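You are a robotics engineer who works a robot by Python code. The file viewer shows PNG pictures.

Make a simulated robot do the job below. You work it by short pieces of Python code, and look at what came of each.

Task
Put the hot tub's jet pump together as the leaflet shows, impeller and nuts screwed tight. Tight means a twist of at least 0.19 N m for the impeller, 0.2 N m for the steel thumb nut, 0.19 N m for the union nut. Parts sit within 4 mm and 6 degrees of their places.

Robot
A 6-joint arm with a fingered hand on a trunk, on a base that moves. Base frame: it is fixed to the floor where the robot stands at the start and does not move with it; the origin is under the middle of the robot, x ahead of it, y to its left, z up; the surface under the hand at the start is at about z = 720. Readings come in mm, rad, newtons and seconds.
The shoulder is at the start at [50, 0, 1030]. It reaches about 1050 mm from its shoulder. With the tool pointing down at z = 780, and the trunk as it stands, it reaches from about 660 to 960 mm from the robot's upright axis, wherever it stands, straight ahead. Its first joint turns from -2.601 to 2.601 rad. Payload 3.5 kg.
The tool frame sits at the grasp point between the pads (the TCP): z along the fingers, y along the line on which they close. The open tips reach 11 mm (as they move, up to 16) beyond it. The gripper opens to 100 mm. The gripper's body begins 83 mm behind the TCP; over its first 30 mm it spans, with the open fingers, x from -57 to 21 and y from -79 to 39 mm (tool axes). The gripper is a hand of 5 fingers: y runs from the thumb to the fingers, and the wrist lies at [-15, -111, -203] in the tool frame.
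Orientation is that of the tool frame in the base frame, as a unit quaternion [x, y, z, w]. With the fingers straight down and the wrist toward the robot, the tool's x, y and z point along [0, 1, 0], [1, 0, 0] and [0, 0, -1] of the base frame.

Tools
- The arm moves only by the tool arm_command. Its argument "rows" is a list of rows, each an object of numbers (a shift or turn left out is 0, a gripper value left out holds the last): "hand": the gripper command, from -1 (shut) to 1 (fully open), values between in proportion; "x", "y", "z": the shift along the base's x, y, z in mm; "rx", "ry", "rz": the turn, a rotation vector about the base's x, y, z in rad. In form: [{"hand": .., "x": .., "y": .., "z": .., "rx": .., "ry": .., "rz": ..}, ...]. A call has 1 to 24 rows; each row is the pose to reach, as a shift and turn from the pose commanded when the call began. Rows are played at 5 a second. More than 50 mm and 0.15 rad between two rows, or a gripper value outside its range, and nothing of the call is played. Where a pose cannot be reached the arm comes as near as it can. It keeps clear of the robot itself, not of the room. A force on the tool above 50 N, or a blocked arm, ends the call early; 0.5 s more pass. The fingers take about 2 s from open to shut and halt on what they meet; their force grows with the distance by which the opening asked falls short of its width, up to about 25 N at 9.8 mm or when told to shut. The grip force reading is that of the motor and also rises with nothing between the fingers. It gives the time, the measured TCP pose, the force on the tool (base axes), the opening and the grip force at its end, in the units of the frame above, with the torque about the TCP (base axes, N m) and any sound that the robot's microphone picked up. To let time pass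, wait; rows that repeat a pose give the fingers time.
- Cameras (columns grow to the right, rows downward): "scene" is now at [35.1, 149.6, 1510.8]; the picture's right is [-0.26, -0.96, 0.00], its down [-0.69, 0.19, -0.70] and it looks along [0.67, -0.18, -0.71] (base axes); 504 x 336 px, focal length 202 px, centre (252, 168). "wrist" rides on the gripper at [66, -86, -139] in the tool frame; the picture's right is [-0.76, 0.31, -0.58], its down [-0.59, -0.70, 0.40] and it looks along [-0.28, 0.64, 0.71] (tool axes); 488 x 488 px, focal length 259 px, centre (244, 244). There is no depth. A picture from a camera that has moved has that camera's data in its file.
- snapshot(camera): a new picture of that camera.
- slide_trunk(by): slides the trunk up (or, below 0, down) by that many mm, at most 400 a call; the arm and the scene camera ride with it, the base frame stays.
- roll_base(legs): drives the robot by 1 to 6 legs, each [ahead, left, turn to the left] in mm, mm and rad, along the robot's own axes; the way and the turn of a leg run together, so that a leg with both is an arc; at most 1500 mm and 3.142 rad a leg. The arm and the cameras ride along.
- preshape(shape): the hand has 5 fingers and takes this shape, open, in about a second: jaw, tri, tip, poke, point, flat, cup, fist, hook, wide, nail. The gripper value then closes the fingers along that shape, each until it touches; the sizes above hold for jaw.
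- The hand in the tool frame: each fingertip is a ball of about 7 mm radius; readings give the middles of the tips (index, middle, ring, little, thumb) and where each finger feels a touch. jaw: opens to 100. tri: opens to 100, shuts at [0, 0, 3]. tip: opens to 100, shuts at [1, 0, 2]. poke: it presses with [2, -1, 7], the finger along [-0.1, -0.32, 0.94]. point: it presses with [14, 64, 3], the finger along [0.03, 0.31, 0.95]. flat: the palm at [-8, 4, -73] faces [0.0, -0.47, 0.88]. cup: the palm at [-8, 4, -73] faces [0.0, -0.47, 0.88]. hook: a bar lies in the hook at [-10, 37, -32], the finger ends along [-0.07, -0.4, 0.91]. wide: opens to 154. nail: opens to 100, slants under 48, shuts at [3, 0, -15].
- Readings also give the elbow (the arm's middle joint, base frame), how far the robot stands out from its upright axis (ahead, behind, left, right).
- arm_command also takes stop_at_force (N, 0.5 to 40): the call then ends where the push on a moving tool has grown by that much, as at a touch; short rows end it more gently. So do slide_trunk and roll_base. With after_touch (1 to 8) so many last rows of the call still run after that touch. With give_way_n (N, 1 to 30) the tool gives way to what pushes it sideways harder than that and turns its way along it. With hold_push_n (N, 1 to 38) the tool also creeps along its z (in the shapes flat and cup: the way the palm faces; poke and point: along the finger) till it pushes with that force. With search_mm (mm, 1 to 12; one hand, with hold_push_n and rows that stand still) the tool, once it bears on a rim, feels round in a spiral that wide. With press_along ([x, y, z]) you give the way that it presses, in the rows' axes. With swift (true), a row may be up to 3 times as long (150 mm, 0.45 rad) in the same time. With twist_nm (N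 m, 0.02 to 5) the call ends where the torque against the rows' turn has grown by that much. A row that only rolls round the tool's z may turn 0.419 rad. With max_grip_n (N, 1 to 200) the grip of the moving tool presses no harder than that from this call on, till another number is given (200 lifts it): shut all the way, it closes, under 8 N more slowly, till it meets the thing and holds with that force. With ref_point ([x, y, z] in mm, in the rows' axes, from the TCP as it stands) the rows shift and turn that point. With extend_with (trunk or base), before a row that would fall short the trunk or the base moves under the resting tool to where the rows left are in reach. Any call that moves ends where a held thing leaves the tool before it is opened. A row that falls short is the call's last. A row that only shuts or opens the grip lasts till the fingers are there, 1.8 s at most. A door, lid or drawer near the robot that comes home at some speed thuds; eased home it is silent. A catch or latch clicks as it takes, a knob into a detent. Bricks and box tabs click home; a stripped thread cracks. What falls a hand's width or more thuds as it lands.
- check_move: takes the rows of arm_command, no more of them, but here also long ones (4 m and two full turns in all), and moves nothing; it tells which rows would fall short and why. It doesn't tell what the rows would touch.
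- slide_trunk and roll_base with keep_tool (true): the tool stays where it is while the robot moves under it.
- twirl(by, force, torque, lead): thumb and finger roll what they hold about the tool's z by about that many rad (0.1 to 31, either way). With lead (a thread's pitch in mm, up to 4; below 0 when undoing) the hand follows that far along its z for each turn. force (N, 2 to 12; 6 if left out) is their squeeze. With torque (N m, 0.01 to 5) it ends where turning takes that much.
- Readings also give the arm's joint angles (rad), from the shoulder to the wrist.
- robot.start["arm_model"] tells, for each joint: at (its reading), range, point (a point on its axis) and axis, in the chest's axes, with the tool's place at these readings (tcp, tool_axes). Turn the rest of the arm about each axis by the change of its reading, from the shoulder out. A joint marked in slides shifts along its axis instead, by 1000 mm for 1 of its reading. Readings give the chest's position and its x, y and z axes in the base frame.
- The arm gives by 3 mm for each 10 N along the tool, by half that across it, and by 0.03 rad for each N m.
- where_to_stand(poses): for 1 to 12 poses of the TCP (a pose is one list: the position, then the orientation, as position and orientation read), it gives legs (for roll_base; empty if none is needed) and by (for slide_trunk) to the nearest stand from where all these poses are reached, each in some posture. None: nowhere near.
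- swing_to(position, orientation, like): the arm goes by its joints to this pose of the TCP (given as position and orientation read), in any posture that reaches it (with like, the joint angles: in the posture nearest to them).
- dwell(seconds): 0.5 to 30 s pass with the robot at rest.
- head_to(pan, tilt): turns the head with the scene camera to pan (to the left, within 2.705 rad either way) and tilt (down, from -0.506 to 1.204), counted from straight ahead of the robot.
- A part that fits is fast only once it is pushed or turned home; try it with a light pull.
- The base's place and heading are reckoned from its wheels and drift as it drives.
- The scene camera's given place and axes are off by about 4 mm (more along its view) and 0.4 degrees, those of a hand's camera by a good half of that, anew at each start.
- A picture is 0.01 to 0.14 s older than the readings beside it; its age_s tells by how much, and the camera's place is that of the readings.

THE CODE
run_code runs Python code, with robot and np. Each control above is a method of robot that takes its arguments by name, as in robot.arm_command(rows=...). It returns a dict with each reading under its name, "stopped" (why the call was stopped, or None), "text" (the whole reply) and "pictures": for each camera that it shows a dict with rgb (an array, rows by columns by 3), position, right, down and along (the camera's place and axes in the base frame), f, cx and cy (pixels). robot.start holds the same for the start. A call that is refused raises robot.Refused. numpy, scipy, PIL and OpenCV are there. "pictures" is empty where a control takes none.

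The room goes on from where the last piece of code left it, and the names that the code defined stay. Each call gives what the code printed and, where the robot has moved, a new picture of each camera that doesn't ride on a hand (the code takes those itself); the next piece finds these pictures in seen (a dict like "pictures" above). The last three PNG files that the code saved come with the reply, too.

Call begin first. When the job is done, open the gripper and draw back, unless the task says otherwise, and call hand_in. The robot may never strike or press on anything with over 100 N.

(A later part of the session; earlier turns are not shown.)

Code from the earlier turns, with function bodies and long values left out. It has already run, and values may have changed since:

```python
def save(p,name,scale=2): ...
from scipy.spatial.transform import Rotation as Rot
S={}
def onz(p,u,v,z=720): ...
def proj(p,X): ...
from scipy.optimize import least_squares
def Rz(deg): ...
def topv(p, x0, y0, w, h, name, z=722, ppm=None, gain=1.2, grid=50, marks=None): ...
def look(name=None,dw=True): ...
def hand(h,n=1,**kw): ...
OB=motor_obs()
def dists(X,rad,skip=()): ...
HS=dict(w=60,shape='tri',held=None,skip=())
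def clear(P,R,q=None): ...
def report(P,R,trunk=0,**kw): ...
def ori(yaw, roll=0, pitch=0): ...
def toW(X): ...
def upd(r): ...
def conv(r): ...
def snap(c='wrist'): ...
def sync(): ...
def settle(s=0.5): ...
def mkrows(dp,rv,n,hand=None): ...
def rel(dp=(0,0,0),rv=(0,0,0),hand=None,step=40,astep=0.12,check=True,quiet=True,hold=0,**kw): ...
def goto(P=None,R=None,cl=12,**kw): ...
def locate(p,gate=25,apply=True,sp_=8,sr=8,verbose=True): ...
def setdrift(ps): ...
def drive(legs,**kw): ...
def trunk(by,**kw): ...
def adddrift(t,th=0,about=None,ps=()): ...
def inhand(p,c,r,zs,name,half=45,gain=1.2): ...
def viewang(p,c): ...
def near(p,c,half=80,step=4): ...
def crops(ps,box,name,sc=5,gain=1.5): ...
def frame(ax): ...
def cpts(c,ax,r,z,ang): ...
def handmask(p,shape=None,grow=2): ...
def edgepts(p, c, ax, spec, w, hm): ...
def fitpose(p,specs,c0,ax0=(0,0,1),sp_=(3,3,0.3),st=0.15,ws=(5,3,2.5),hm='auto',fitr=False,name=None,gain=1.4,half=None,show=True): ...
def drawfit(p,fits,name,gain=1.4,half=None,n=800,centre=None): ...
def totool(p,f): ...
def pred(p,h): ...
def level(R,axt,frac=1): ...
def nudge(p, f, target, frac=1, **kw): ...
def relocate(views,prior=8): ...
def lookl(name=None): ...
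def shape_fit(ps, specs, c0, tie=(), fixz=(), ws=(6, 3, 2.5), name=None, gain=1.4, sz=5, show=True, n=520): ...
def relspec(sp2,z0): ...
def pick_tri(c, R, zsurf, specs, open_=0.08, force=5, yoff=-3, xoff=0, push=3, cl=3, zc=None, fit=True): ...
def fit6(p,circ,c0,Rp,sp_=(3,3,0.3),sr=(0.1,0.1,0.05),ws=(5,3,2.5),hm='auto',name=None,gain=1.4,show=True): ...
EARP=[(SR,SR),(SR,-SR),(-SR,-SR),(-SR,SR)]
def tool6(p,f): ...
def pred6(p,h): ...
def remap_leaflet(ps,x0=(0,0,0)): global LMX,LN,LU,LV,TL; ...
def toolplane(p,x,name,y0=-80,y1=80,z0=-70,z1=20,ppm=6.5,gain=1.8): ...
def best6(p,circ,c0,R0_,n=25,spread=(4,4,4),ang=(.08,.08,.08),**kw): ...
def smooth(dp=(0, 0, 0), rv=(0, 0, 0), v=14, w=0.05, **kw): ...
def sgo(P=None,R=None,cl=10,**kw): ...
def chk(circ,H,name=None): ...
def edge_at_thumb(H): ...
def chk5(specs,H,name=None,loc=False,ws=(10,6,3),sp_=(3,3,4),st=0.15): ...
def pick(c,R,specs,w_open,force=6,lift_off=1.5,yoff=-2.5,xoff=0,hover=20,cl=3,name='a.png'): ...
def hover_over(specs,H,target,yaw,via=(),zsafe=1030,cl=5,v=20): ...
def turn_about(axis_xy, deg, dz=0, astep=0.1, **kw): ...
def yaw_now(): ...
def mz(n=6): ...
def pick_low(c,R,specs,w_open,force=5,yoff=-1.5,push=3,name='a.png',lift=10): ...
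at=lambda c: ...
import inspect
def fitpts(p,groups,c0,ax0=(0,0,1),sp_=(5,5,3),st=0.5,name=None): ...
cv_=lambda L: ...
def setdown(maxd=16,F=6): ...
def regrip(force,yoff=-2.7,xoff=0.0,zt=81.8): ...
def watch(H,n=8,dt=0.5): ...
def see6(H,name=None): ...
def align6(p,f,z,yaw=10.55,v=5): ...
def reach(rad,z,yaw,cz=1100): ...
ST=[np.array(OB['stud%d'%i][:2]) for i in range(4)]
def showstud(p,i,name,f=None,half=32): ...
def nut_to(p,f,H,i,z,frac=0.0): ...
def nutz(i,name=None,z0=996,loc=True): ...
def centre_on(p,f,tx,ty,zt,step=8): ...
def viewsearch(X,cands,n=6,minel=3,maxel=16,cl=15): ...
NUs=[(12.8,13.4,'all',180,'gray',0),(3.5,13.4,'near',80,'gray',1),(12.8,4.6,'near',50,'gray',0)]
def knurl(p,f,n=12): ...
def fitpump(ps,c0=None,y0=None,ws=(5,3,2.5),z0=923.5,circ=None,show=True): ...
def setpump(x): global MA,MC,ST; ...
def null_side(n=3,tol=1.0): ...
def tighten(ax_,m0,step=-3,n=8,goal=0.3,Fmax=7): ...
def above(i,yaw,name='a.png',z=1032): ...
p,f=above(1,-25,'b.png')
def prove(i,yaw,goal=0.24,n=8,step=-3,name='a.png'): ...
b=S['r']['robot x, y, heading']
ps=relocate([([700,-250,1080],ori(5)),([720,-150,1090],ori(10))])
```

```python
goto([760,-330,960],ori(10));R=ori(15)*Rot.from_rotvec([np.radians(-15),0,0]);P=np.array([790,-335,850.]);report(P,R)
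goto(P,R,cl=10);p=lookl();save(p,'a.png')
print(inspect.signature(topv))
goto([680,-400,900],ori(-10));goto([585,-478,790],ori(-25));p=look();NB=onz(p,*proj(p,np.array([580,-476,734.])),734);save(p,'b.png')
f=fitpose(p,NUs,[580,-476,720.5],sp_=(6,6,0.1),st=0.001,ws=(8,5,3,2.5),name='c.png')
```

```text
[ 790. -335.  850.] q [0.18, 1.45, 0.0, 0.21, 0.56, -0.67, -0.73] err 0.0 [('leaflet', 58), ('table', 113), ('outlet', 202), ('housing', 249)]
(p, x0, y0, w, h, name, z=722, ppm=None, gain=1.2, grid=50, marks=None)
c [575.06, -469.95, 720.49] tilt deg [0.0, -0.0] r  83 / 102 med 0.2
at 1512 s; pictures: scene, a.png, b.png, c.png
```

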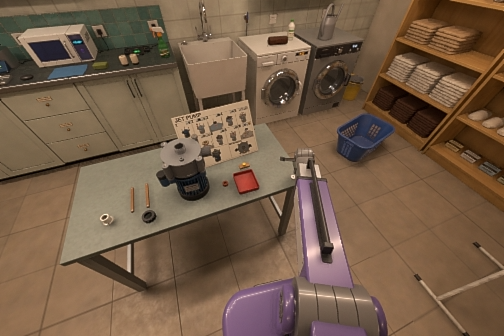

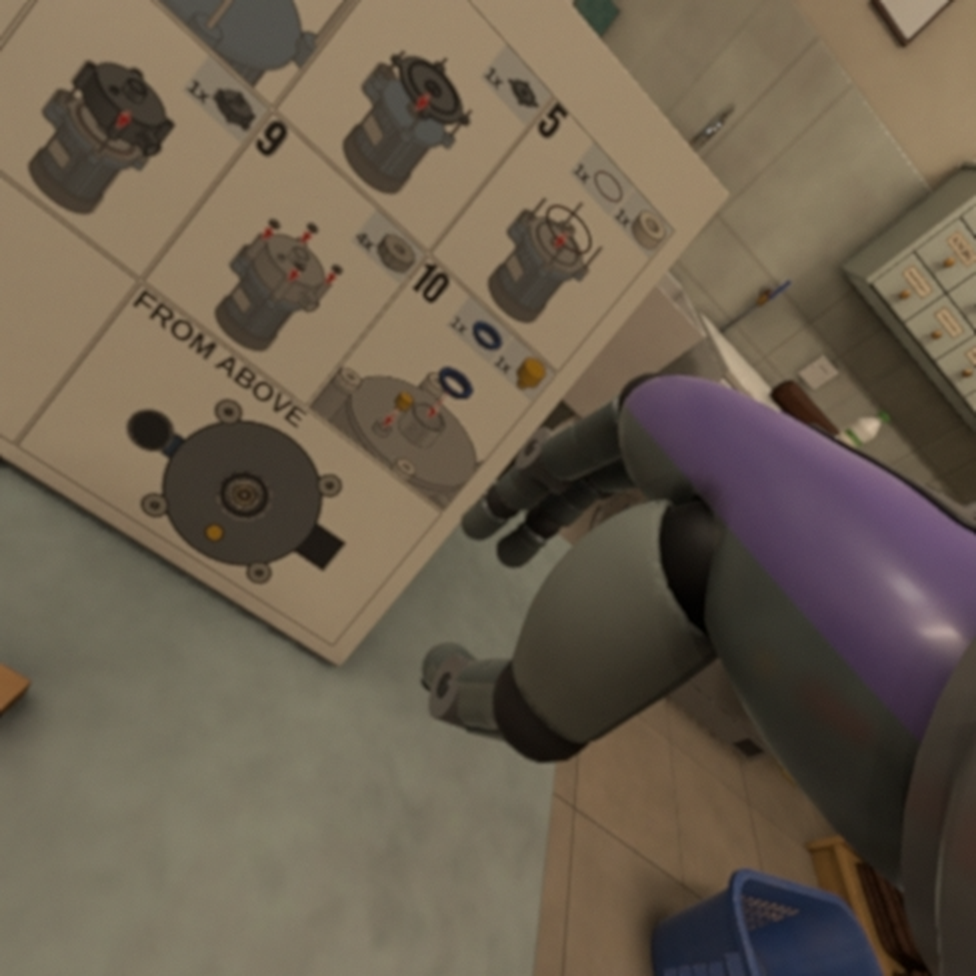

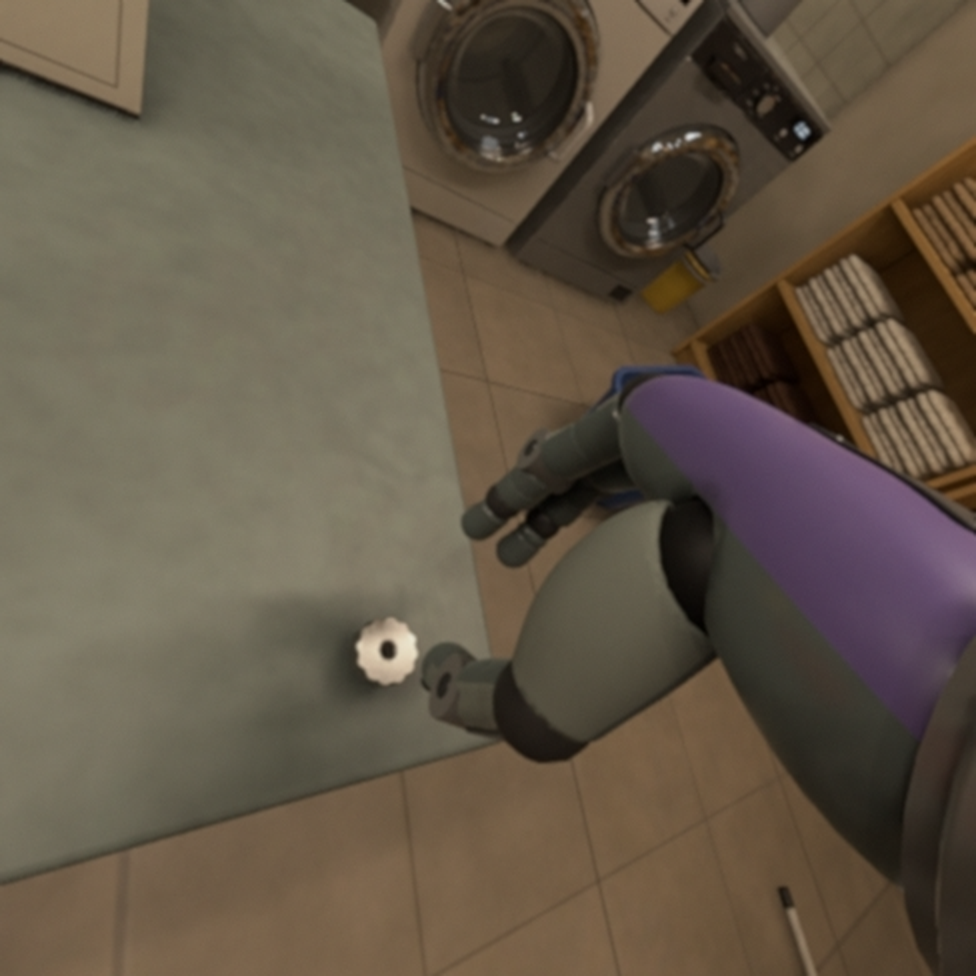

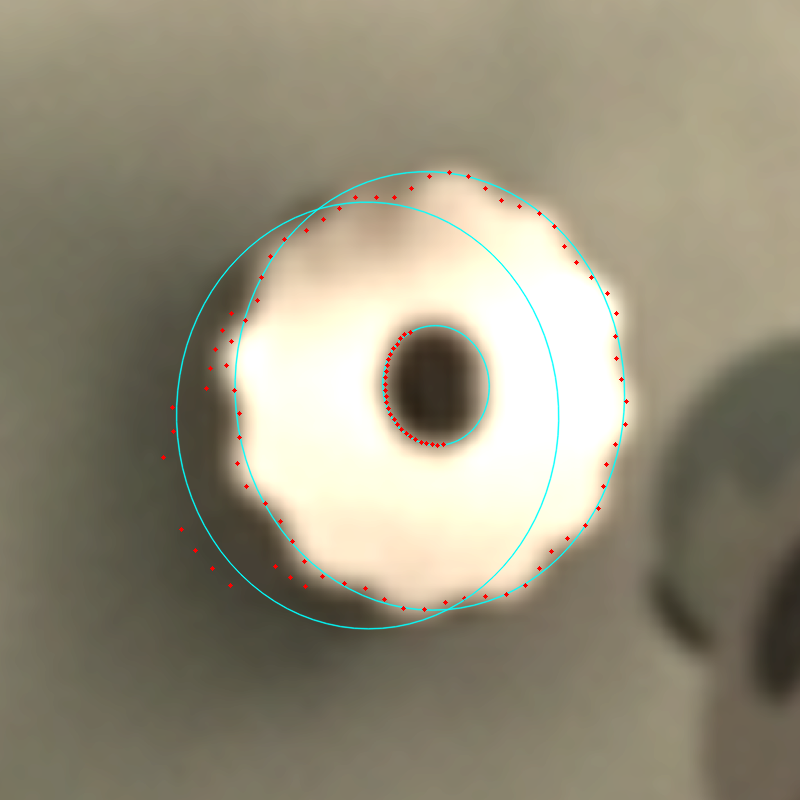

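```python
p,f,H=pick(f['c'],ori(-25),NUs,38,force=7,lift_off=0.8,yoff=-0.3,xoff=-0.8,hover=20,cl=3,name='c.png')
assert abs(H[0][2]-12.5)<2.5 and S['r']['gripper_width']>12
HS['w']=26;HS['held']=np.array([[-1,0,5,10.]]);HS['skip']=('table',)
sgo(S['cp']+[30,30,70],cl=None,v=20)
sgo([680,-330,1080],ori(-10),v=30);sgo([670,60,1090],ori(10),v=30)
def hover_stud(i,yaw,H):
    Rt=ori(yaw);sgo(np.r_[ST[i],1029]-Rt.apply(H[0]),Rt,v=20,cl=4)
    p,f,H=chk5(NUs,H,loc=True,ws=(5,3),sp_=(1,1,0.5),st=0.03);fitpump([p]);showstud(p,i,'a.png',f,half=42);save(p,'b.png');return p,f,H
p,f,H=hover_stud(0,10,H)
```

```text
c [574.13, -469.95, 720.43] tilt deg [0.0, -0.0] r  68 / 85 med 0.26
t 1520.3 pos [ 575.6 -469.5  731.9] F [0.2, 1.1, 0.5] M [0.01, 0.0, 0.0] w 39.8 g 0.1 stop stopped in row 11: the force on the tool changed by as much as was asked; the commanded pose now lies on the row's line, as far along as the tool got ['touch: [-, -, -, -, [4.8, -29.0, 12.2]]', "stopped in row 11: the force on the tool changed by as much as was asked; the commanded pose now lies on the row's line, as far along as the tool got"]
touch z 731.9000000000001
c [573.96, -469.68, 720.42] tilt deg [0.0, -0.0] r  71 / 100 med 0.38
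before [ 0.1 -0.2 10.3]
t 1523.9 pos [ 574.3 -469.7  731.6] F [0.58, 0.55, 0.43] M [0.0, 0.0, -0.01] w 21.5 g 6.7 stop None ['touch: [[7.2, 11.5, 3.0], [-6.9, 10.0, 3.2], -, -, [0.1, -14.0, 2.0]]']
c [572.38, -468.97, 720.42] tilt deg [0.2, -0.4] r  53 / 80 med 0.31
c [573.97, -468.82, 734.02] tilt deg [-0.1, -2.6] r  64 / 84 med 0.31
  in hand [0.56, -1.69, 10.46] [-2.5  1.1] [0.2, -0.26, -0.31] 21.2 7.2 ['touch: [[8.5, 10.4, 3.3], [-7.1, 9.9, 3.0], -, -, [0.2, -14.1, 1.8]]']
c [663.22, 127.45, 1027.36] tilt deg [0.9, -1.7] r  61 / 83 med 0.33
  in hand [1.61, -1.98, 10.57] [-1.5  0.6] [0.31, 0.02, -0.64] 18.7 6.8 ['touch: [[7.9, 10.6, 4.3], [-5.4, 9.7, 3.0], -, -, [2.1, -12.8, 3.7]]']
pump [607.01, 54.09, 7.47] med 0.36 165
at 1539 s; pictures: scene, c.png, a.png, b.png
```

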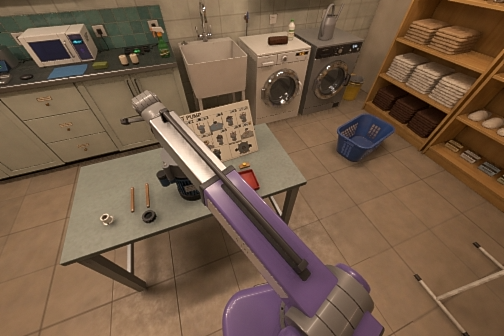

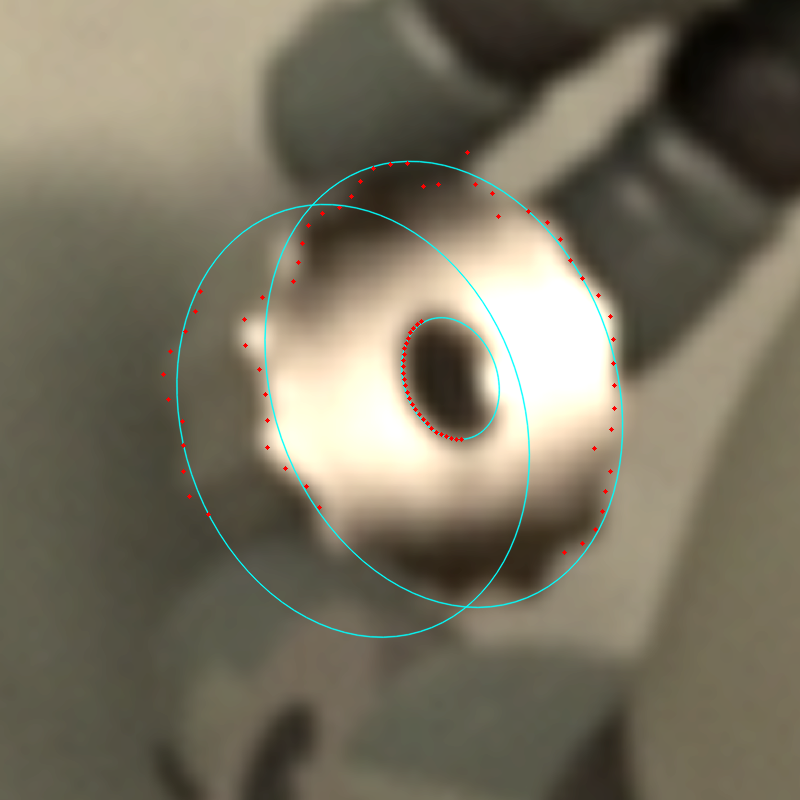

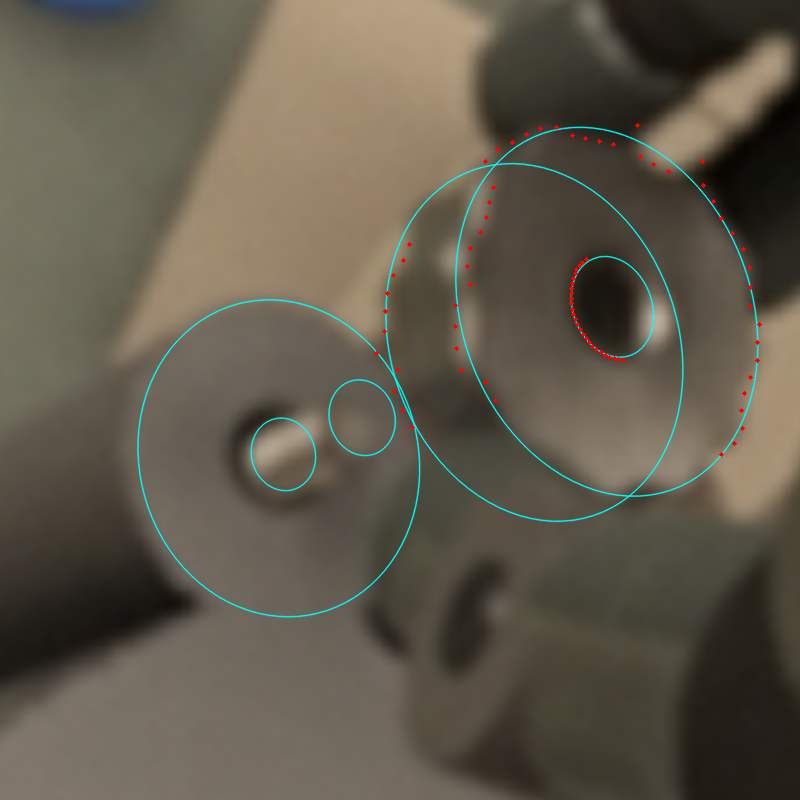

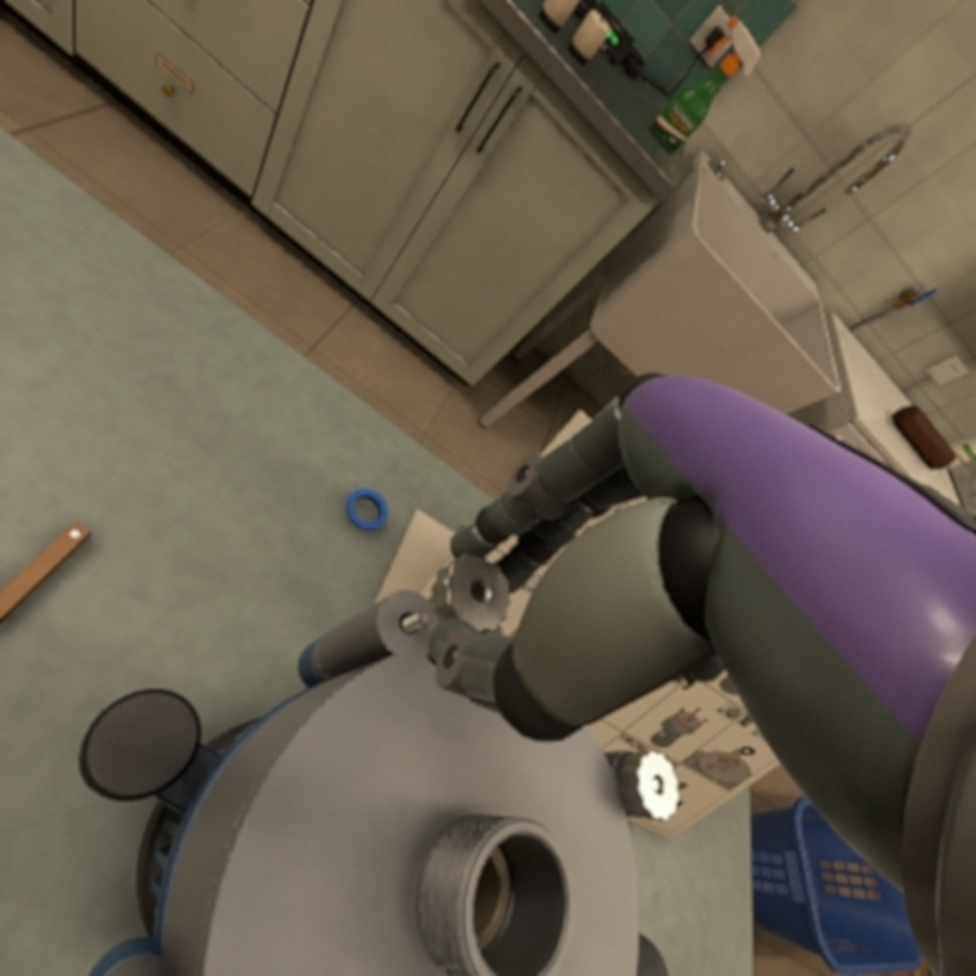

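```python
def localstud(p,i):
    x=fitpump([p],show=False);return x[:2]+Rz(x[2]).apply([*EARP[i],0])[:2]
def approach(p,f,H,i,bias=0.7):
    for z in (1010,1006.5):
        s=localstud(p,i);v=p['along'][:2]/np.linalg.norm(p['along'][:2]);print('stud',s.round(2))
        nudge(p,f,[*(s-bias*v),z],frac=0.5 if z>1008 else 0,step=5)
        p,f,H=chk5(NUs,H,loc=True,ws=(3,2.5),sp_=(0.7,0.7,0.3),st=0.02)
    s=localstud(p,i);d=s-bias*v-f['c'][:2];print('last',d.round(2));rel([*d,0]);settle();return p,f,H
def feel_down(H,zthread=998.5,n=8):
    F0=mz(2)[1]
    for k in range(n):
        r=rel([0,0,-6],step=0.4,stop_at_force=2.2,quiet=True) ;m,F=mz(2);zb=S['r']['position'][2]-H[0][2];print('  bottom z %.1f'%zb,(F-F0).round(1))
        F=F-F0
        if F[2]>1.3 and zb<zthread: return True
        if np.hypot(*F[:2])>0.7: rel(np.r_[np.clip(F[:2]*0.4,-0.8,0.8),0])
        elif F[2]>1.3: return False
    return False
p,f,H=approach(p,f,H,0);ok=feel_down(H);print(ok)
p,f,H=chk5(NUs,H,loc=True,ws=(3,2.5),sp_=(0.7,0.7,0.5),st=0.02);showstud(p,0,'a.png',f);
```

```text
stud [663.4 127.5]
nudge [ -0.6   0.4 -17.3] [-0.9 -0.4  0. ]
c [662.15, 128.68, 1010.27] tilt deg [1.2, -0.6] r  57 / 83 med 0.37
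  in hand [1.2, -1.66, 10.5] [-1.7  1.1] [0.08, 0.23, -0.05] 20.4 7.1 ['touch: [[8.0, 11.4, 2.2], [-6.3, 9.8, 3.2], -, -, [1.5, -13.0, 2.2]]']
stud [663.3 127.8]
nudge [ 0.5 -0.7 -3.8] [0. 0. 0.]
c [663.11, 127.33, 1005.68] tilt deg [1.3, -0.7] r  59 / 84 med 0.31
  in hand [1.24, -1.66, 10.51] [-1.8  1.2] [0.09, 0.0, -0.65] 20.4 6.4 ['touch: [[7.4, 11.4, 2.9], [-6.5, 9.7, 3.9], -, -, [2.2, -13.5, 2.4]]']
last [-0.2  0.7]
  bottom z 1001.0 [ 0.  -0.1 -0.3]
t 1550.5 pos [ 665.5  125.6 1007. ] F [0.8, 1.8, -2.1] M [-0.01, -0.03, 0.02] w 15.1 g 7.3 stop stopped in row 9: the force on the tool changed by as much as was asked; the commanded pose now lies on the row's line, as far along as the tool got ['touch: [[7.1, 10.1, 3.3], [-7.0, 8.5, 3.0], -, -, [0.9, -14.0, 2.7]]', "stopped in row 9: the force on the tool changed by as much as was asked; the commanded pose now lies on the row's line, as far along as the tool got"]
  bottom z 996.7 [-0.   1.7 -1.2]
t 1553.2 pos [ 665.2  124.9 1007. ] F [2.0, -1.6, -0.5] M [0.0, -0.04, -0.01] w 15.2 g 6.9 stop stopped in row 4: the force on the tool changed by as much as was asked; the commanded pose now lies on the row's line, as far along as the tool got ['touch: [[7.5, 9.9, 2.8], [-7.1, 9.5, 2.5], -, -, [1.2, -13.6, 2.8]]', "stopped in row 4: the force on the tool changed by as much as was asked; the commanded pose now lies on the row's line, as far along as the tool got"]
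  bottom z 997.5 [ 1.4 -1.9 -0.2]
t 1556.3 pos [ 664.4  126.6 1007.7] F [-1.2, -0.5, 1.0] M [-0.02, 0.0, -0.02] w 15.3 g 7.0 stop stopped in row 5: the force on the tool changed by as much as was asked; the commanded pose now lies on the row's line, as far along as the tool got ['touch: [[7.2, 10.0, 2.8], [-7.0, 7.8, 3.5], -, -, [1.0, -14.6, 3.4]]', "stopped in row 5: the force on the tool changed by as much as was asked; the commanded pose now lies on the row's line, as far along as the tool got"]
  bottom z 997.2 [-1.7 -1.   1.1]
t 1559.4 pos [ 664.1  126.3 1007.6] F [-0.9, -0.6, 1.2] M [-0.02, -0.04, 0.02] w 15.6 g 6.9 stop stopped in row 6: the force on the tool changed by as much as was asked; the commanded pose now lies on the row's line, as far along as the tool got ['touch: [[8.0, 11.0, 2.8], [-6.8, 8.7, 3.0], -, -, [1.6, -14.0, 2.8]]', "stopped in row 6: the force on the tool changed by as much as was asked; the commanded pose now lies on the row's line, as far along as the tool got"]
  bottom z 997.2 [-1.2 -0.7  1.4]
True
c [661.85, 126.89, 996.49] tilt deg [1.1, -0.5] r  51 / 80 med 0.36
  in hand [1.67, -2.41, 10.86] [-1.6  1. ] [-1.09, -0.31, 0.79] 15.3 7.0 ['touch: [[7.3, 10.3, 2.9], [-7.1, 7.8, 3.4], -, -, [1.4, -13.8, 2.8]]']
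at 1561 s; pictures: scene, a.png
```

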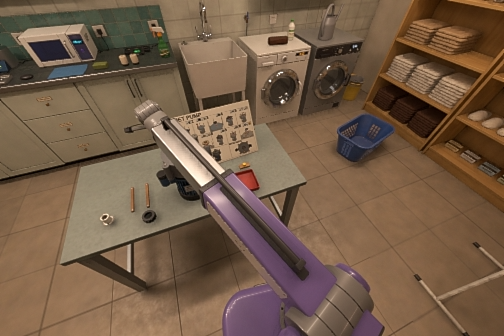

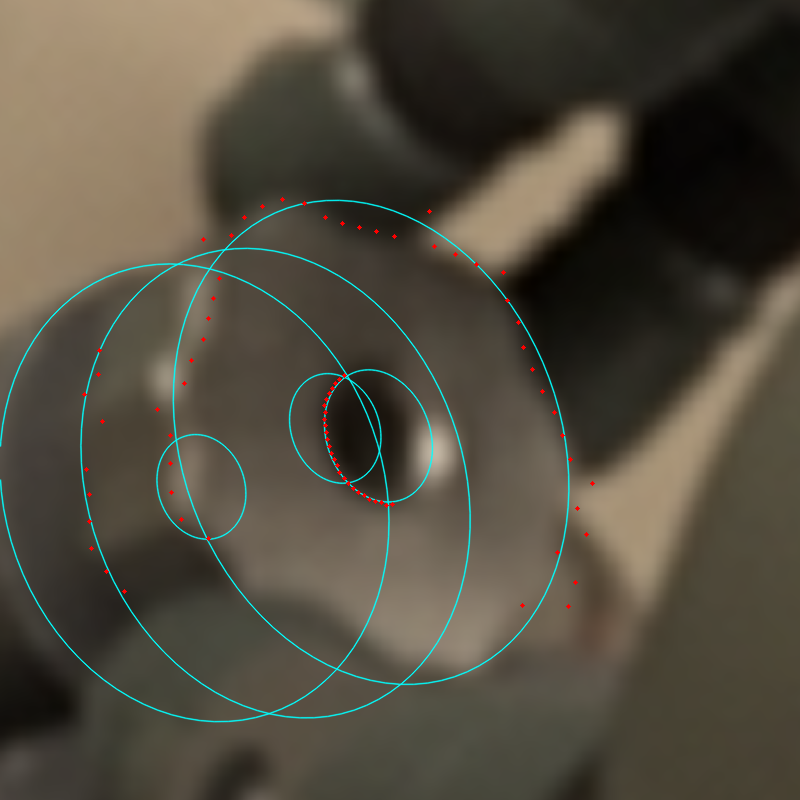

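```python
def refresh(p,i):
    x=fitpump([p]);setpump(x)
def start_and_roll(i,H,yaw,deg=-40,by=17):
    T=np.array([t for t in S['r']['touch'] if t is not None and len(t)==3]);c_=np.r_[(T[:2,0].mean()+T[2,0])/2,-0.8,0]
    ax_=(S['cp']+S['cR'].apply(c_))[:2]
    turn_about(ax_,deg,dz=-0.15,astep=0.08,twist_nm=0.12);print(mz(2))
    hand(-0.25,4,max_grip_n=200);settle();HS['held']=None;HS['w']=38;rel([0,0,40],step=8)
    goto(np.r_[ST[i],1060],ori(yaw),cl=4)
    upd(robot.preshape(shape='tip'));HS['shape']='tip';hand(-0.26,3);settle();sync()
    goto(np.r_[ST[i],1036],ori(yaw),cl=4);p=lookl();refresh(p,i)
    p,f=nutz(i,'a.png',995)
    centre_on(p,f,0.4,-0.3,13.4);print(S['cp'])
    r=upd(robot.twirl(by=by,force=6,torque=0.12,lead=1.25));print(r['time'],r['moment'],r['text'].split('\n')[-3:]);settle();sync();print(yaw_now(),S['cp'])
    hand(-0.26,3);rel([0,0,30],step=8);goto(np.r_[ST[i],1034],ori(yaw),cl=4);p=lookl();refresh(p,i);return nutz(i,'b.png',991.5)
p,f=start_and_roll(0,H,5)
```

```text
t 1563.2 pos [ 664.8  125.3 1007.8] F [-1.7, 0.7, 0.9] M [-0.04, 0.01, 0.05] w 14.9 g 7.2 stop None ['touch: [[8.1, 9.8, 3.7], [-8.3, 7.7, 3.4], -, -, [0.3, -13.6, 3.0]]']
(array([ 0., -0.,  0.]), array([-2.2,  0.2,  0.4]))
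pump [607.27, 54.88, 7.65] med 0.4 189
c [663.05, 127.89, 996.1] tilt deg [-0.0, -0.1] r  79 / 92 med 0.37
[ 664.   127.3 1010.8]
1650.4 [-0.04, 0.01, 0.03] ['fingers rolled: 16.912', 'strokes: 25', 'stopped: the twist at the wrist rose to the torque asked for']
-11.509874496972355 [ 656.5  109.2 1004.7]
pump [607.45, 54.26, 8.49] med 0.35 185
c [662.01, 128.13, 991.6] tilt deg [-0.1, -0.0] r  69 / 92 med 0.38
at 1656 s; pictures: scene, a.png, b.png
```

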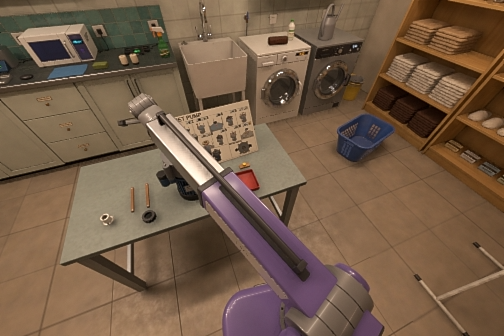

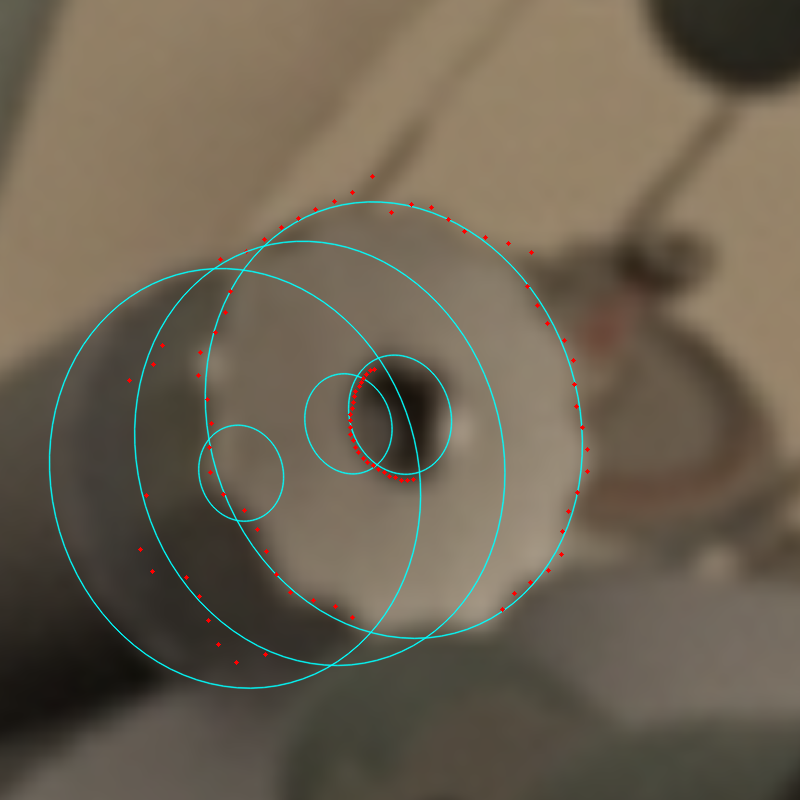

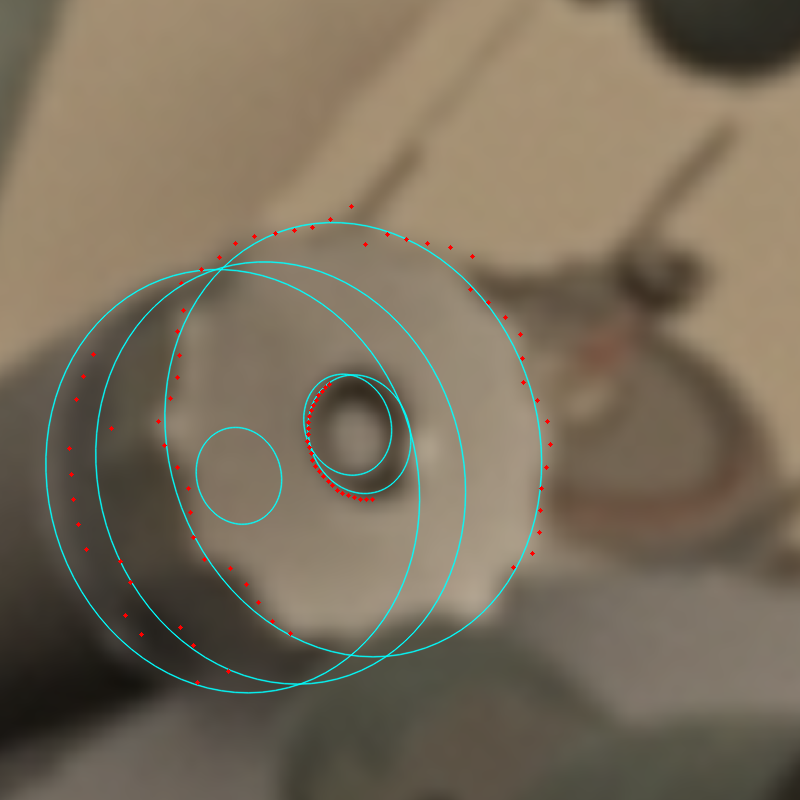

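```python
def totri(i,yaw):
    goto(np.r_[ST[i],1065],ori(yaw),cl=4)
    upd(robot.preshape(shape='tri'));HS['shape']='tri';hand(-0.24,3,max_grip_n=200);settle();sync()
totri(0,15);OB['stud0']=(*ST[0],13,900,1005)
prove(0,15,goal=0.27,n=10)
```

```text
c [662.35, 128.5, 992.01] tilt deg [-0.1, -0.0] r  80 / 96 med 0.29
knurl (5.7, 0.38)
yaw 12.0 Mz -0.002 [ 2.6  0.8 -0.1] 15.0 24.6 ['touch: [[8.5, 9.3, 2.8], [-7.9, 10.2, 3.6], -, -, [-1.2, -12.7, 2.5]]']
yaw 8.9 Mz 0.048 [ 5.   2.2 -0.1] 13.6 24.5 ['touch: [[4.8, 9.9, 3.3], [-8.1, 11.5, 3.5], -, -, [-0.4, -12.8, 2.3]]']
yaw 6.3 Mz 0.038 [6.1 2.  0.1] 13.6 24.9 ['touch: [[6.3, 10.4, 2.3], [-7.8, 11.5, 4.7], -, -, [-1.0, -12.1, 2.4]]']
yaw 3.0 Mz 0.048 [ 4.7  2.2 -0. ] 13.6 24.7 ['touch: [[6.4, 8.7, 2.9], [-8.5, 11.1, 4.2], -, -, [-1.7, -13.0, 2.3]]']
yaw 0.2 Mz 0.062 [ 5.4  3.  -0. ] 13.6 25.2 ['touch: [[5.9, 8.7, 2.8], [-7.7, 11.3, 2.2], -, -, [-1.2, -13.0, 2.1]]']
yaw -2.9 Mz 0.035 [ 5.4  2.3 -0.1] 13.6 24.3 ['touch: [[5.4, 8.9, 3.1], [-7.2, 11.4, 2.8], -, -, [-0.7, -12.9, 1.6]]']
yaw -6.1 Mz 0.022 [3.7 1.8 0.1] 12.4 25.6 ['touch: [[7.7, 8.7, 3.0], [-6.9, 11.8, 2.9], -, -, [0.1, -13.7, 1.8]]']
yaw -9.0 Mz 0.048 [ 4.4  3.7 -0.3] 12.4 25.5 ['touch: [[7.5, 10.0, 2.8], [-7.2, 11.0, 2.7], -, -, [-0.6, -12.5, 2.5]]']
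yaw -12.0 Mz 0.022 [ 1.9  1.9 -0. ] 12.0 25.6 ['touch: [[8.3, 9.0, 3.0], [-3.8, 10.8, 2.6], -, -, [1.0, -14.3, 2.1]]']
yaw -15.2 Mz 0.022 [ 0.3  1.7 -0.1] 12.5 24.9 ['touch: [[7.8, 10.8, 3.6], [-9.2, 10.2, 3.0], -, -, [1.0, -13.2, 2.4]]']
c [662.36, 128.5, 992.49] tilt deg [-0.0, -0.0] r  75 / 97 med 0.37
knurl (6.8, 0.34)
peak 0.062  turned -1.1
at 1699 s; pictures: scene, a.png
```

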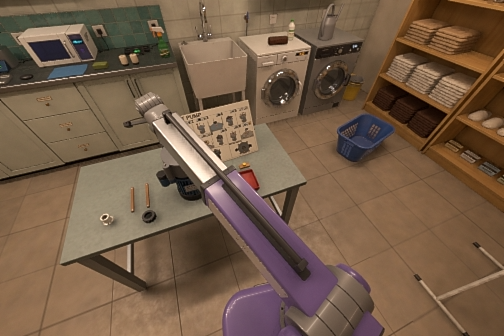

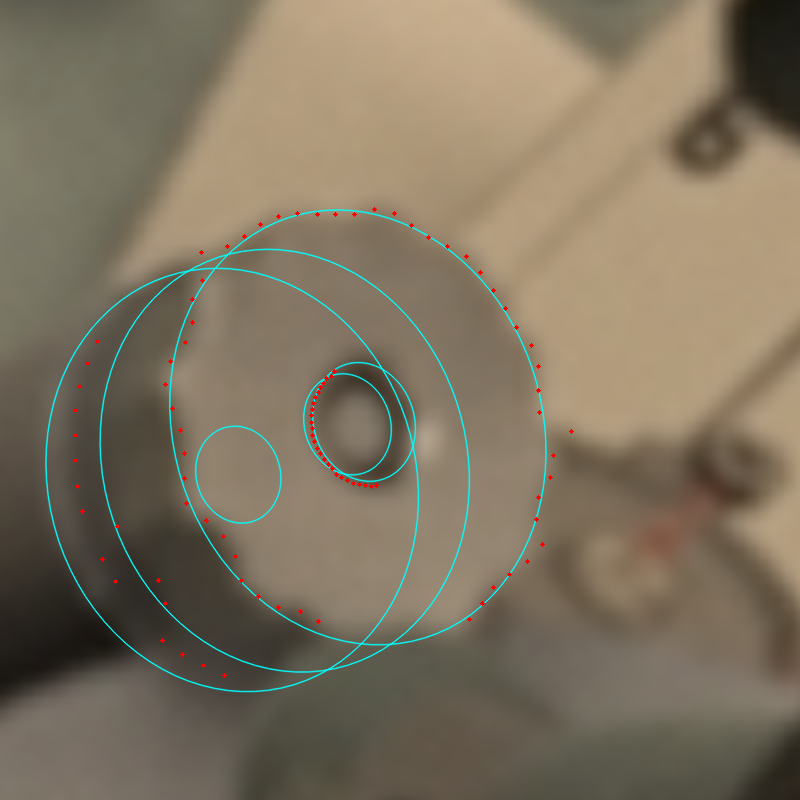

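```python
def wrist_run(i,y0,y1,nmax=5,tq=0.07,grip=9):
    p,f=above(i,y0,None);centre_on(p,f,-0.4,-0.5,13.4);ax_=(S['cp']+S['cR'].apply([-0.4,-0.5,0]))[:2];m0=mz(4)[0];tot=0
    for k in range(nmax):
        hand(-1,4,max_grip_n=grip);settle();seated=False
        while yaw_now()>y1+3:
            d=max(-15,y1-yaw_now());a=np.radians(d);o=S['cp']-np.r_[ax_,S['cp'][2]];rel(Rot.from_rotvec([0,0,a]).apply(o)-o,[0,0,a],astep=0.06);tot-=d
            m,F=mz(2);print('  tot %d Mz %.3f'%(tot,m[2]-m0[2]),S['cR'].inv().apply(F).round(1),S['r']['gripper_width'],end=' |')
            if m[2]-m0[2]>tq or np.hypot(*F[:2])>6: seated=True;break
        print();hand(-0.24,4,max_grip_n=200);settle()
        if seated: break
        a=np.radians(y0-yaw_now());o=S['cp']-np.r_[ax_,S['cp'][2]];rel(Rot.from_rotvec([0,0,a]).apply(o)-o+[0,0,-0.2],[0,0,a]);settle()
    rel([0,0,28],step=8);return seated
for y in (55,-25): report(np.r_[ST[0],1005],ori(y))
print(wrist_run(0,50,-25,nmax=4));p,f=above(0,15)
```

```text
[ 662.6  128.7 1005. ] q [-0.43, 1.72, 0.0, 0.24, 0.33, -1.16, -0.56] err 0.0 [('housing', 4), ('stud0', 6), ('ear0', 9), ('hinlet', 26)]
[ 662.6  128.7 1005. ] q [-0.63, 1.72, 0.0, 0.26, -0.57, -1.4, 1.08] err 0.0 [('stud0', 5), ('housing', 6), ('ear0', 9), ('hinlet', 35)]
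c [662.67, 128.39, 991.32] tilt deg [0.0, -0.0] r  74 / 99 med 0.35
knurl (7.2, 0.26)
  tot 15 Mz 0.035 [-0.2 -3.   0.1] 12.7 |  tot 30 Mz 0.065 [-0.1 -3.3 -0. ] 13.0 |  tot 45 Mz 0.080 [ 0.6 -2.5  1.7] 11.0 |
True
c [662.05, 127.9, 992.06] tilt deg [-0.0, -0.1] r  70 / 94 med 0.28
knurl (27.7, 0.43)
at 1724 s; pictures: scene, a.png
```

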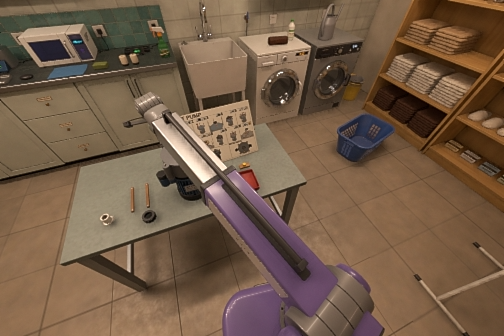

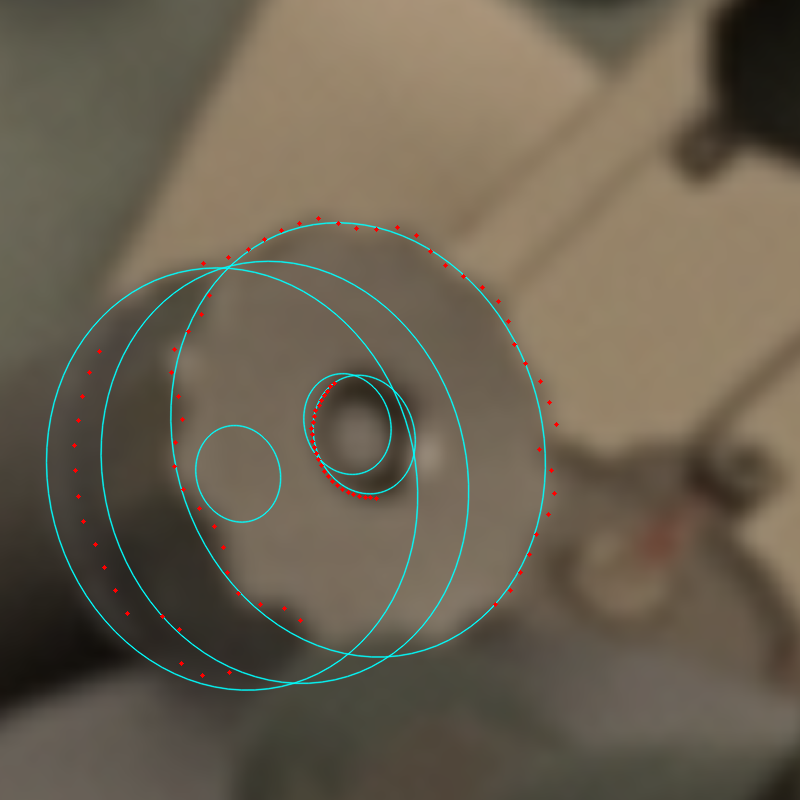

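```python
prove(0,25,goal=0.26,n=12,step=-4)
```

```text
c [662.59, 129.01, 991.66] tilt deg [0.0, 0.0] r  70 / 93 med 0.26
knurl (28.2, 0.5)
yaw 21.2 Mz -0.007 [ 2.  -1.   0.1] 17.7 24.7 ['touch: [[7.1, 11.8, 3.1], [-6.3, 12.7, 3.9], -, -, [-0.4, -11.6, 2.0]]']
yaw 17.3 Mz 0.113 [ 0.8 -2.6  1.7] 17.1 25.2 ['touch: [[5.7, 11.9, 2.2], [-6.4, 13.5, 3.5], -, -, [-0.3, -12.3, 2.3]]']
yaw 13.2 Mz 0.160 [ 2.6 -1.3  0.1] 17.2 24.6 ['touch: [[5.3, 12.3, 3.5], [-5.6, 13.5, 2.3], -, -, [0.1, -12.3, 2.2]]']
yaw 9.3 Mz 0.160 [ 3.1 -2.4  0.5] 16.3 25.4 ['touch: [[6.3, 13.3, 3.0], [-5.5, 11.7, 3.0], -, -, [-0.4, -12.3, 2.2]]']
yaw 5.4 Mz 0.173 [ 1.8 -4.9  0.2] 16.1 25.2 ['touch: [[6.5, 12.1, 4.1], [-5.7, 12.3, 2.9], -, -, [1.0, -11.6, 1.6]]']
yaw 1.3 Mz 0.187 [ 1.5 -2.3  0.2] 16.1 25.2 ['touch: [[6.0, 13.4, 2.6], [-5.4, 11.8, 3.1], -, -, [0.5, -11.9, 2.3]]']
yaw -2.4 Mz 0.183 [ 1.9 -2.1 -0.2] 16.9 24.9 ['touch: [[4.9, 12.8, 2.5], [-7.0, 11.9, 1.9], -, -, [0.3, -12.0, 1.4]]']
yaw -6.7 Mz 0.137 [-0.3 -0.4 -0.1] 16.9 24.9 ['touch: [[6.2, 11.9, 3.5], [-5.5, 11.7, 2.5], -, -, [-0.5, -13.0, 1.3]]']
yaw -10.6 Mz 0.163 [-0.7  0.3 -0.2] 16.9 24.9 ['touch: [[7.0, 12.3, 3.2], [-4.9, 12.5, 3.4], -, -, [-0.5, -12.0, 2.5]]']
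yaw -14.5 Mz 0.187 [-0.7 -1.8  0. ] 16.8 24.9 ['touch: [[8.0, 12.2, 2.8], [-8.2, 11.0, 2.0], -, -, [1.2, -12.1, 2.1]]']
yaw -18.4 Mz 0.213 [-0.6 -2.3 -0.2] 16.9 24.9 ['touch: [[7.5, 12.0, 2.7], [-8.2, 9.7, 3.0], -, -, [-0.5, -11.7, 1.6]]']
yaw -22.7 Mz 0.177 [-1.  -2.1  0.3] 16.4 24.5 ['touch: [[7.2, 11.9, 3.0], [-7.9, 10.0, 2.8], -, -, [-0.3, -11.9, 1.5]]']
c [662.52, 128.03, 992.26] tilt deg [0.0, -0.1] r  75 / 99 med 0.26
knurl (0.0, 0.49)
peak 0.213  turned -1.8
at 1772 s; pictures: scene, a.png
```

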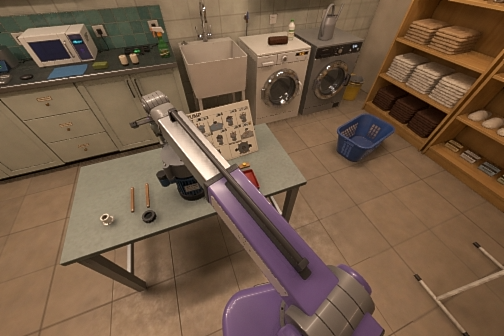

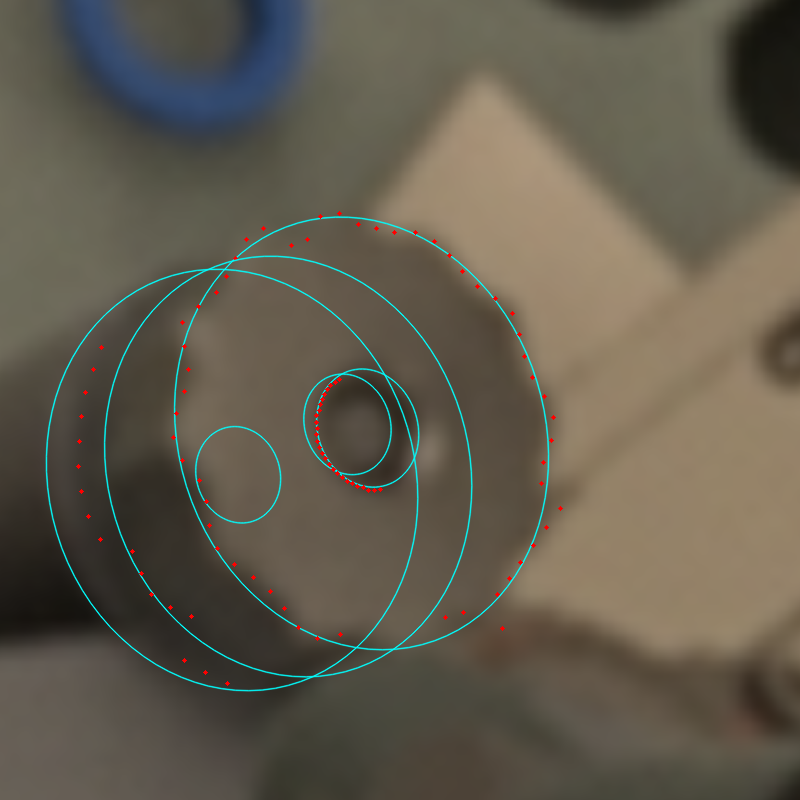

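```python
prove(0,25,goal=0.26,n=10,step=-4)
```

```text
c [662.55, 128.38, 991.77] tilt deg [0.0, -0.0] r  73 / 99 med 0.32
knurl (0.5, 0.52)
yaw 21.2 Mz -0.005 [-4.7 -0.6 -0.9] 12.5 24.9 ['touch: [[7.8, 11.2, 4.7], [-9.6, 8.7, 2.7], -, -, [1.0, -12.9, 1.8]]']
yaw 17.3 Mz 0.072 [-2.6  1.8 -0.8] 13.7 24.5 ['touch: [[6.1, 12.0, 4.0], [-9.4, 9.2, 3.2], -, -, [-0.4, -13.0, 1.9]]']
yaw 13.4 Mz 0.085 [-4.  -0.5 -1.1] 13.8 25.2 ['touch: [[6.0, 11.8, 4.8], [-7.8, 10.4, 2.4], -, -, [-1.7, -13.3, 2.0]]']
yaw 9.2 Mz 0.095 [-4.8  1.9  0.2] 12.7 25.2 ['touch: [[7.1, 11.4, 4.2], [-5.7, 8.2, 3.7], -, -, [2.5, -13.8, 1.6]]']
yaw 5.2 Mz 0.138 [-3.1  2.3 -0.4] 7.5 25.0 ['touch: [[10.1, 8.3, 3.3], [-7.3, 10.7, 4.7], -, -, [7.6, -11.4, 2.4]]']
yaw 1.0 Mz -0.028 [ 6.2  3.7 -0.6] 13.1 25.2 ['touch: [[5.8, 8.6, 2.4], [-2.6, 12.9, 4.8], -, -, [1.4, -11.6, 2.5]]']
c [662.38, 128.21, 992.24] tilt deg [-0.0, -0.0] r  68 / 92 med 0.27
knurl (25.7, 0.34)
peak 0.138  turned 4.8
at 1804 s; pictures: scene, a.png
```

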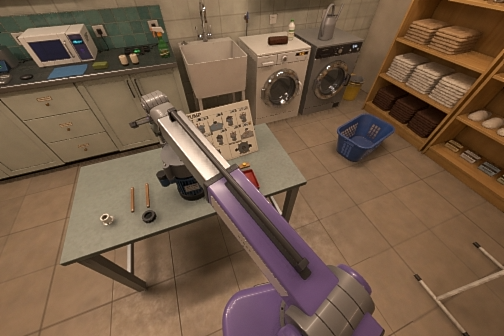

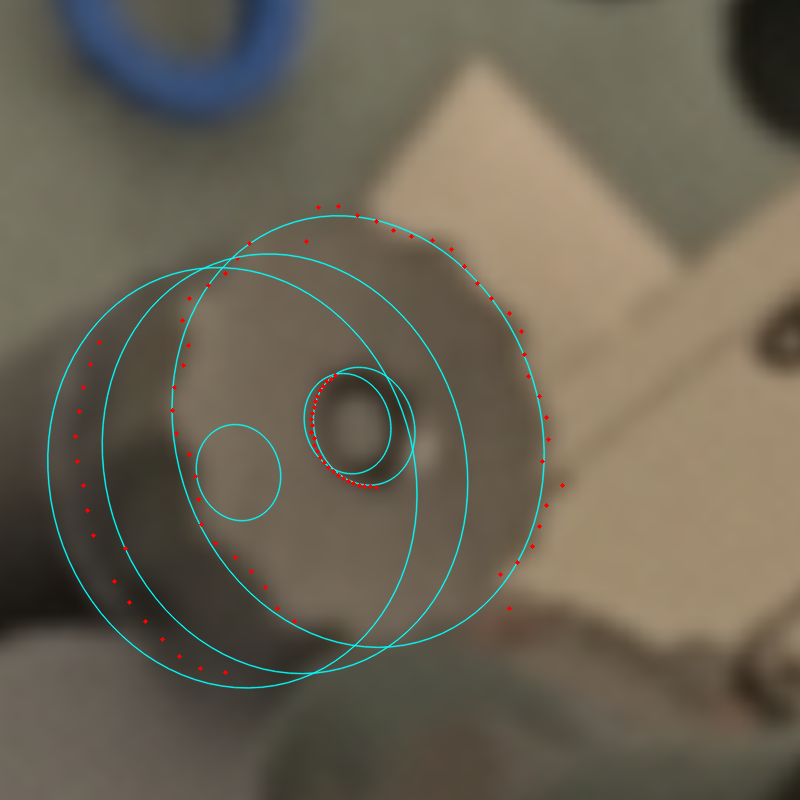

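```python
def touchc(n=4,r0=12.6):
    Ts=[]
    for _ in range(n):
        r=upd(robot.dwell(seconds=0.5));T=[t for t in r['touch'] if t is not None and len(t)==3]
        if len(T)==3: Ts.append(T)
    if not Ts: return None
    T=np.mean(Ts,0);s=least_squares(lambda c:np.linalg.norm(T[:,:2]-c[:2],axis=1)-c[2],[0,0,r0]);return s.x,T
def prove(i,yaw,goal=0.26,n=8,step=-3,name='a.png',tgt=(-0.2,0.6),zt=13.4):
    p,f=above(i,yaw,None);k0=knurl(p,f)
    centre_on(p,f,*tgt,zt);m0=mz(6)[0]
    for k in range(3):
        hand(-1,4,max_grip_n=5);settle();c,T=touchc();F=S['cR'].inv().apply(S['r']['mean force']);xs=(T[:2,0].mean()+T[2,0])/2
        d=np.array([xs-tgt[0],c[1]-tgt[1]]);print('light grip: centre',c.round(1),round(xs,1),F.round(1),S['r']['gripper_width'])
        if np.abs(d).max()<0.6: break
        hand(-0.3,3);rel(S['cR'].apply([*(d*0.9),0]));settle()
    hand(-1,6,max_grip_n=200);settle()
    ax_=(S['cp']+S['cR'].apply([*tgt,0]))[:2]
    o=tighten(ax_,m0,n=n,goal=goal,step=step,Fmax=6)
    hand(-0.24,4);settle();rel([0,0,26],step=8)
    p,f=above(i,yaw,name);k1=knurl(p,f);print('peak %.3f  turned %.1f'%(max(o),(k0[0]-k1[0]+5)%30-5));return max(o)
prove(0,20,goal=0.26,n=8,step=-3.5)
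```

```text
c [662.55, 128.58, 992.14] tilt deg [0.0, -0.0] r  73 / 94 med 0.25
knurl (24.7, 0.42)
light grip: centre [ 0.1  0.4 13.2] 0.6 [ 0.1  3.6 -0.3] 19.6
light grip: centre [-1.   2.  12.9] -0.0 [ 0.2  0.8 -0.7] 21.6
light grip: centre [-1.6  0.1 13.3] -0.1 [0.6 0.7 0.3] 21.7
yaw 16.9 Mz -0.032 [ 7.2  0.9 -0.1] 14.3 25.2 ['touch: [[5.4, 10.6, 2.6], [-9.1, 13.2, 3.1], -, -, [-2.7, -11.1, 2.1]]']
c [662.36, 128.39, 992.07] tilt deg [-0.0, -0.0] r  70 / 93 med 0.27
knurl (26.4, 0.46)
peak -0.032  turned -1.7
at 1841 s; pictures: scene, a.png
```

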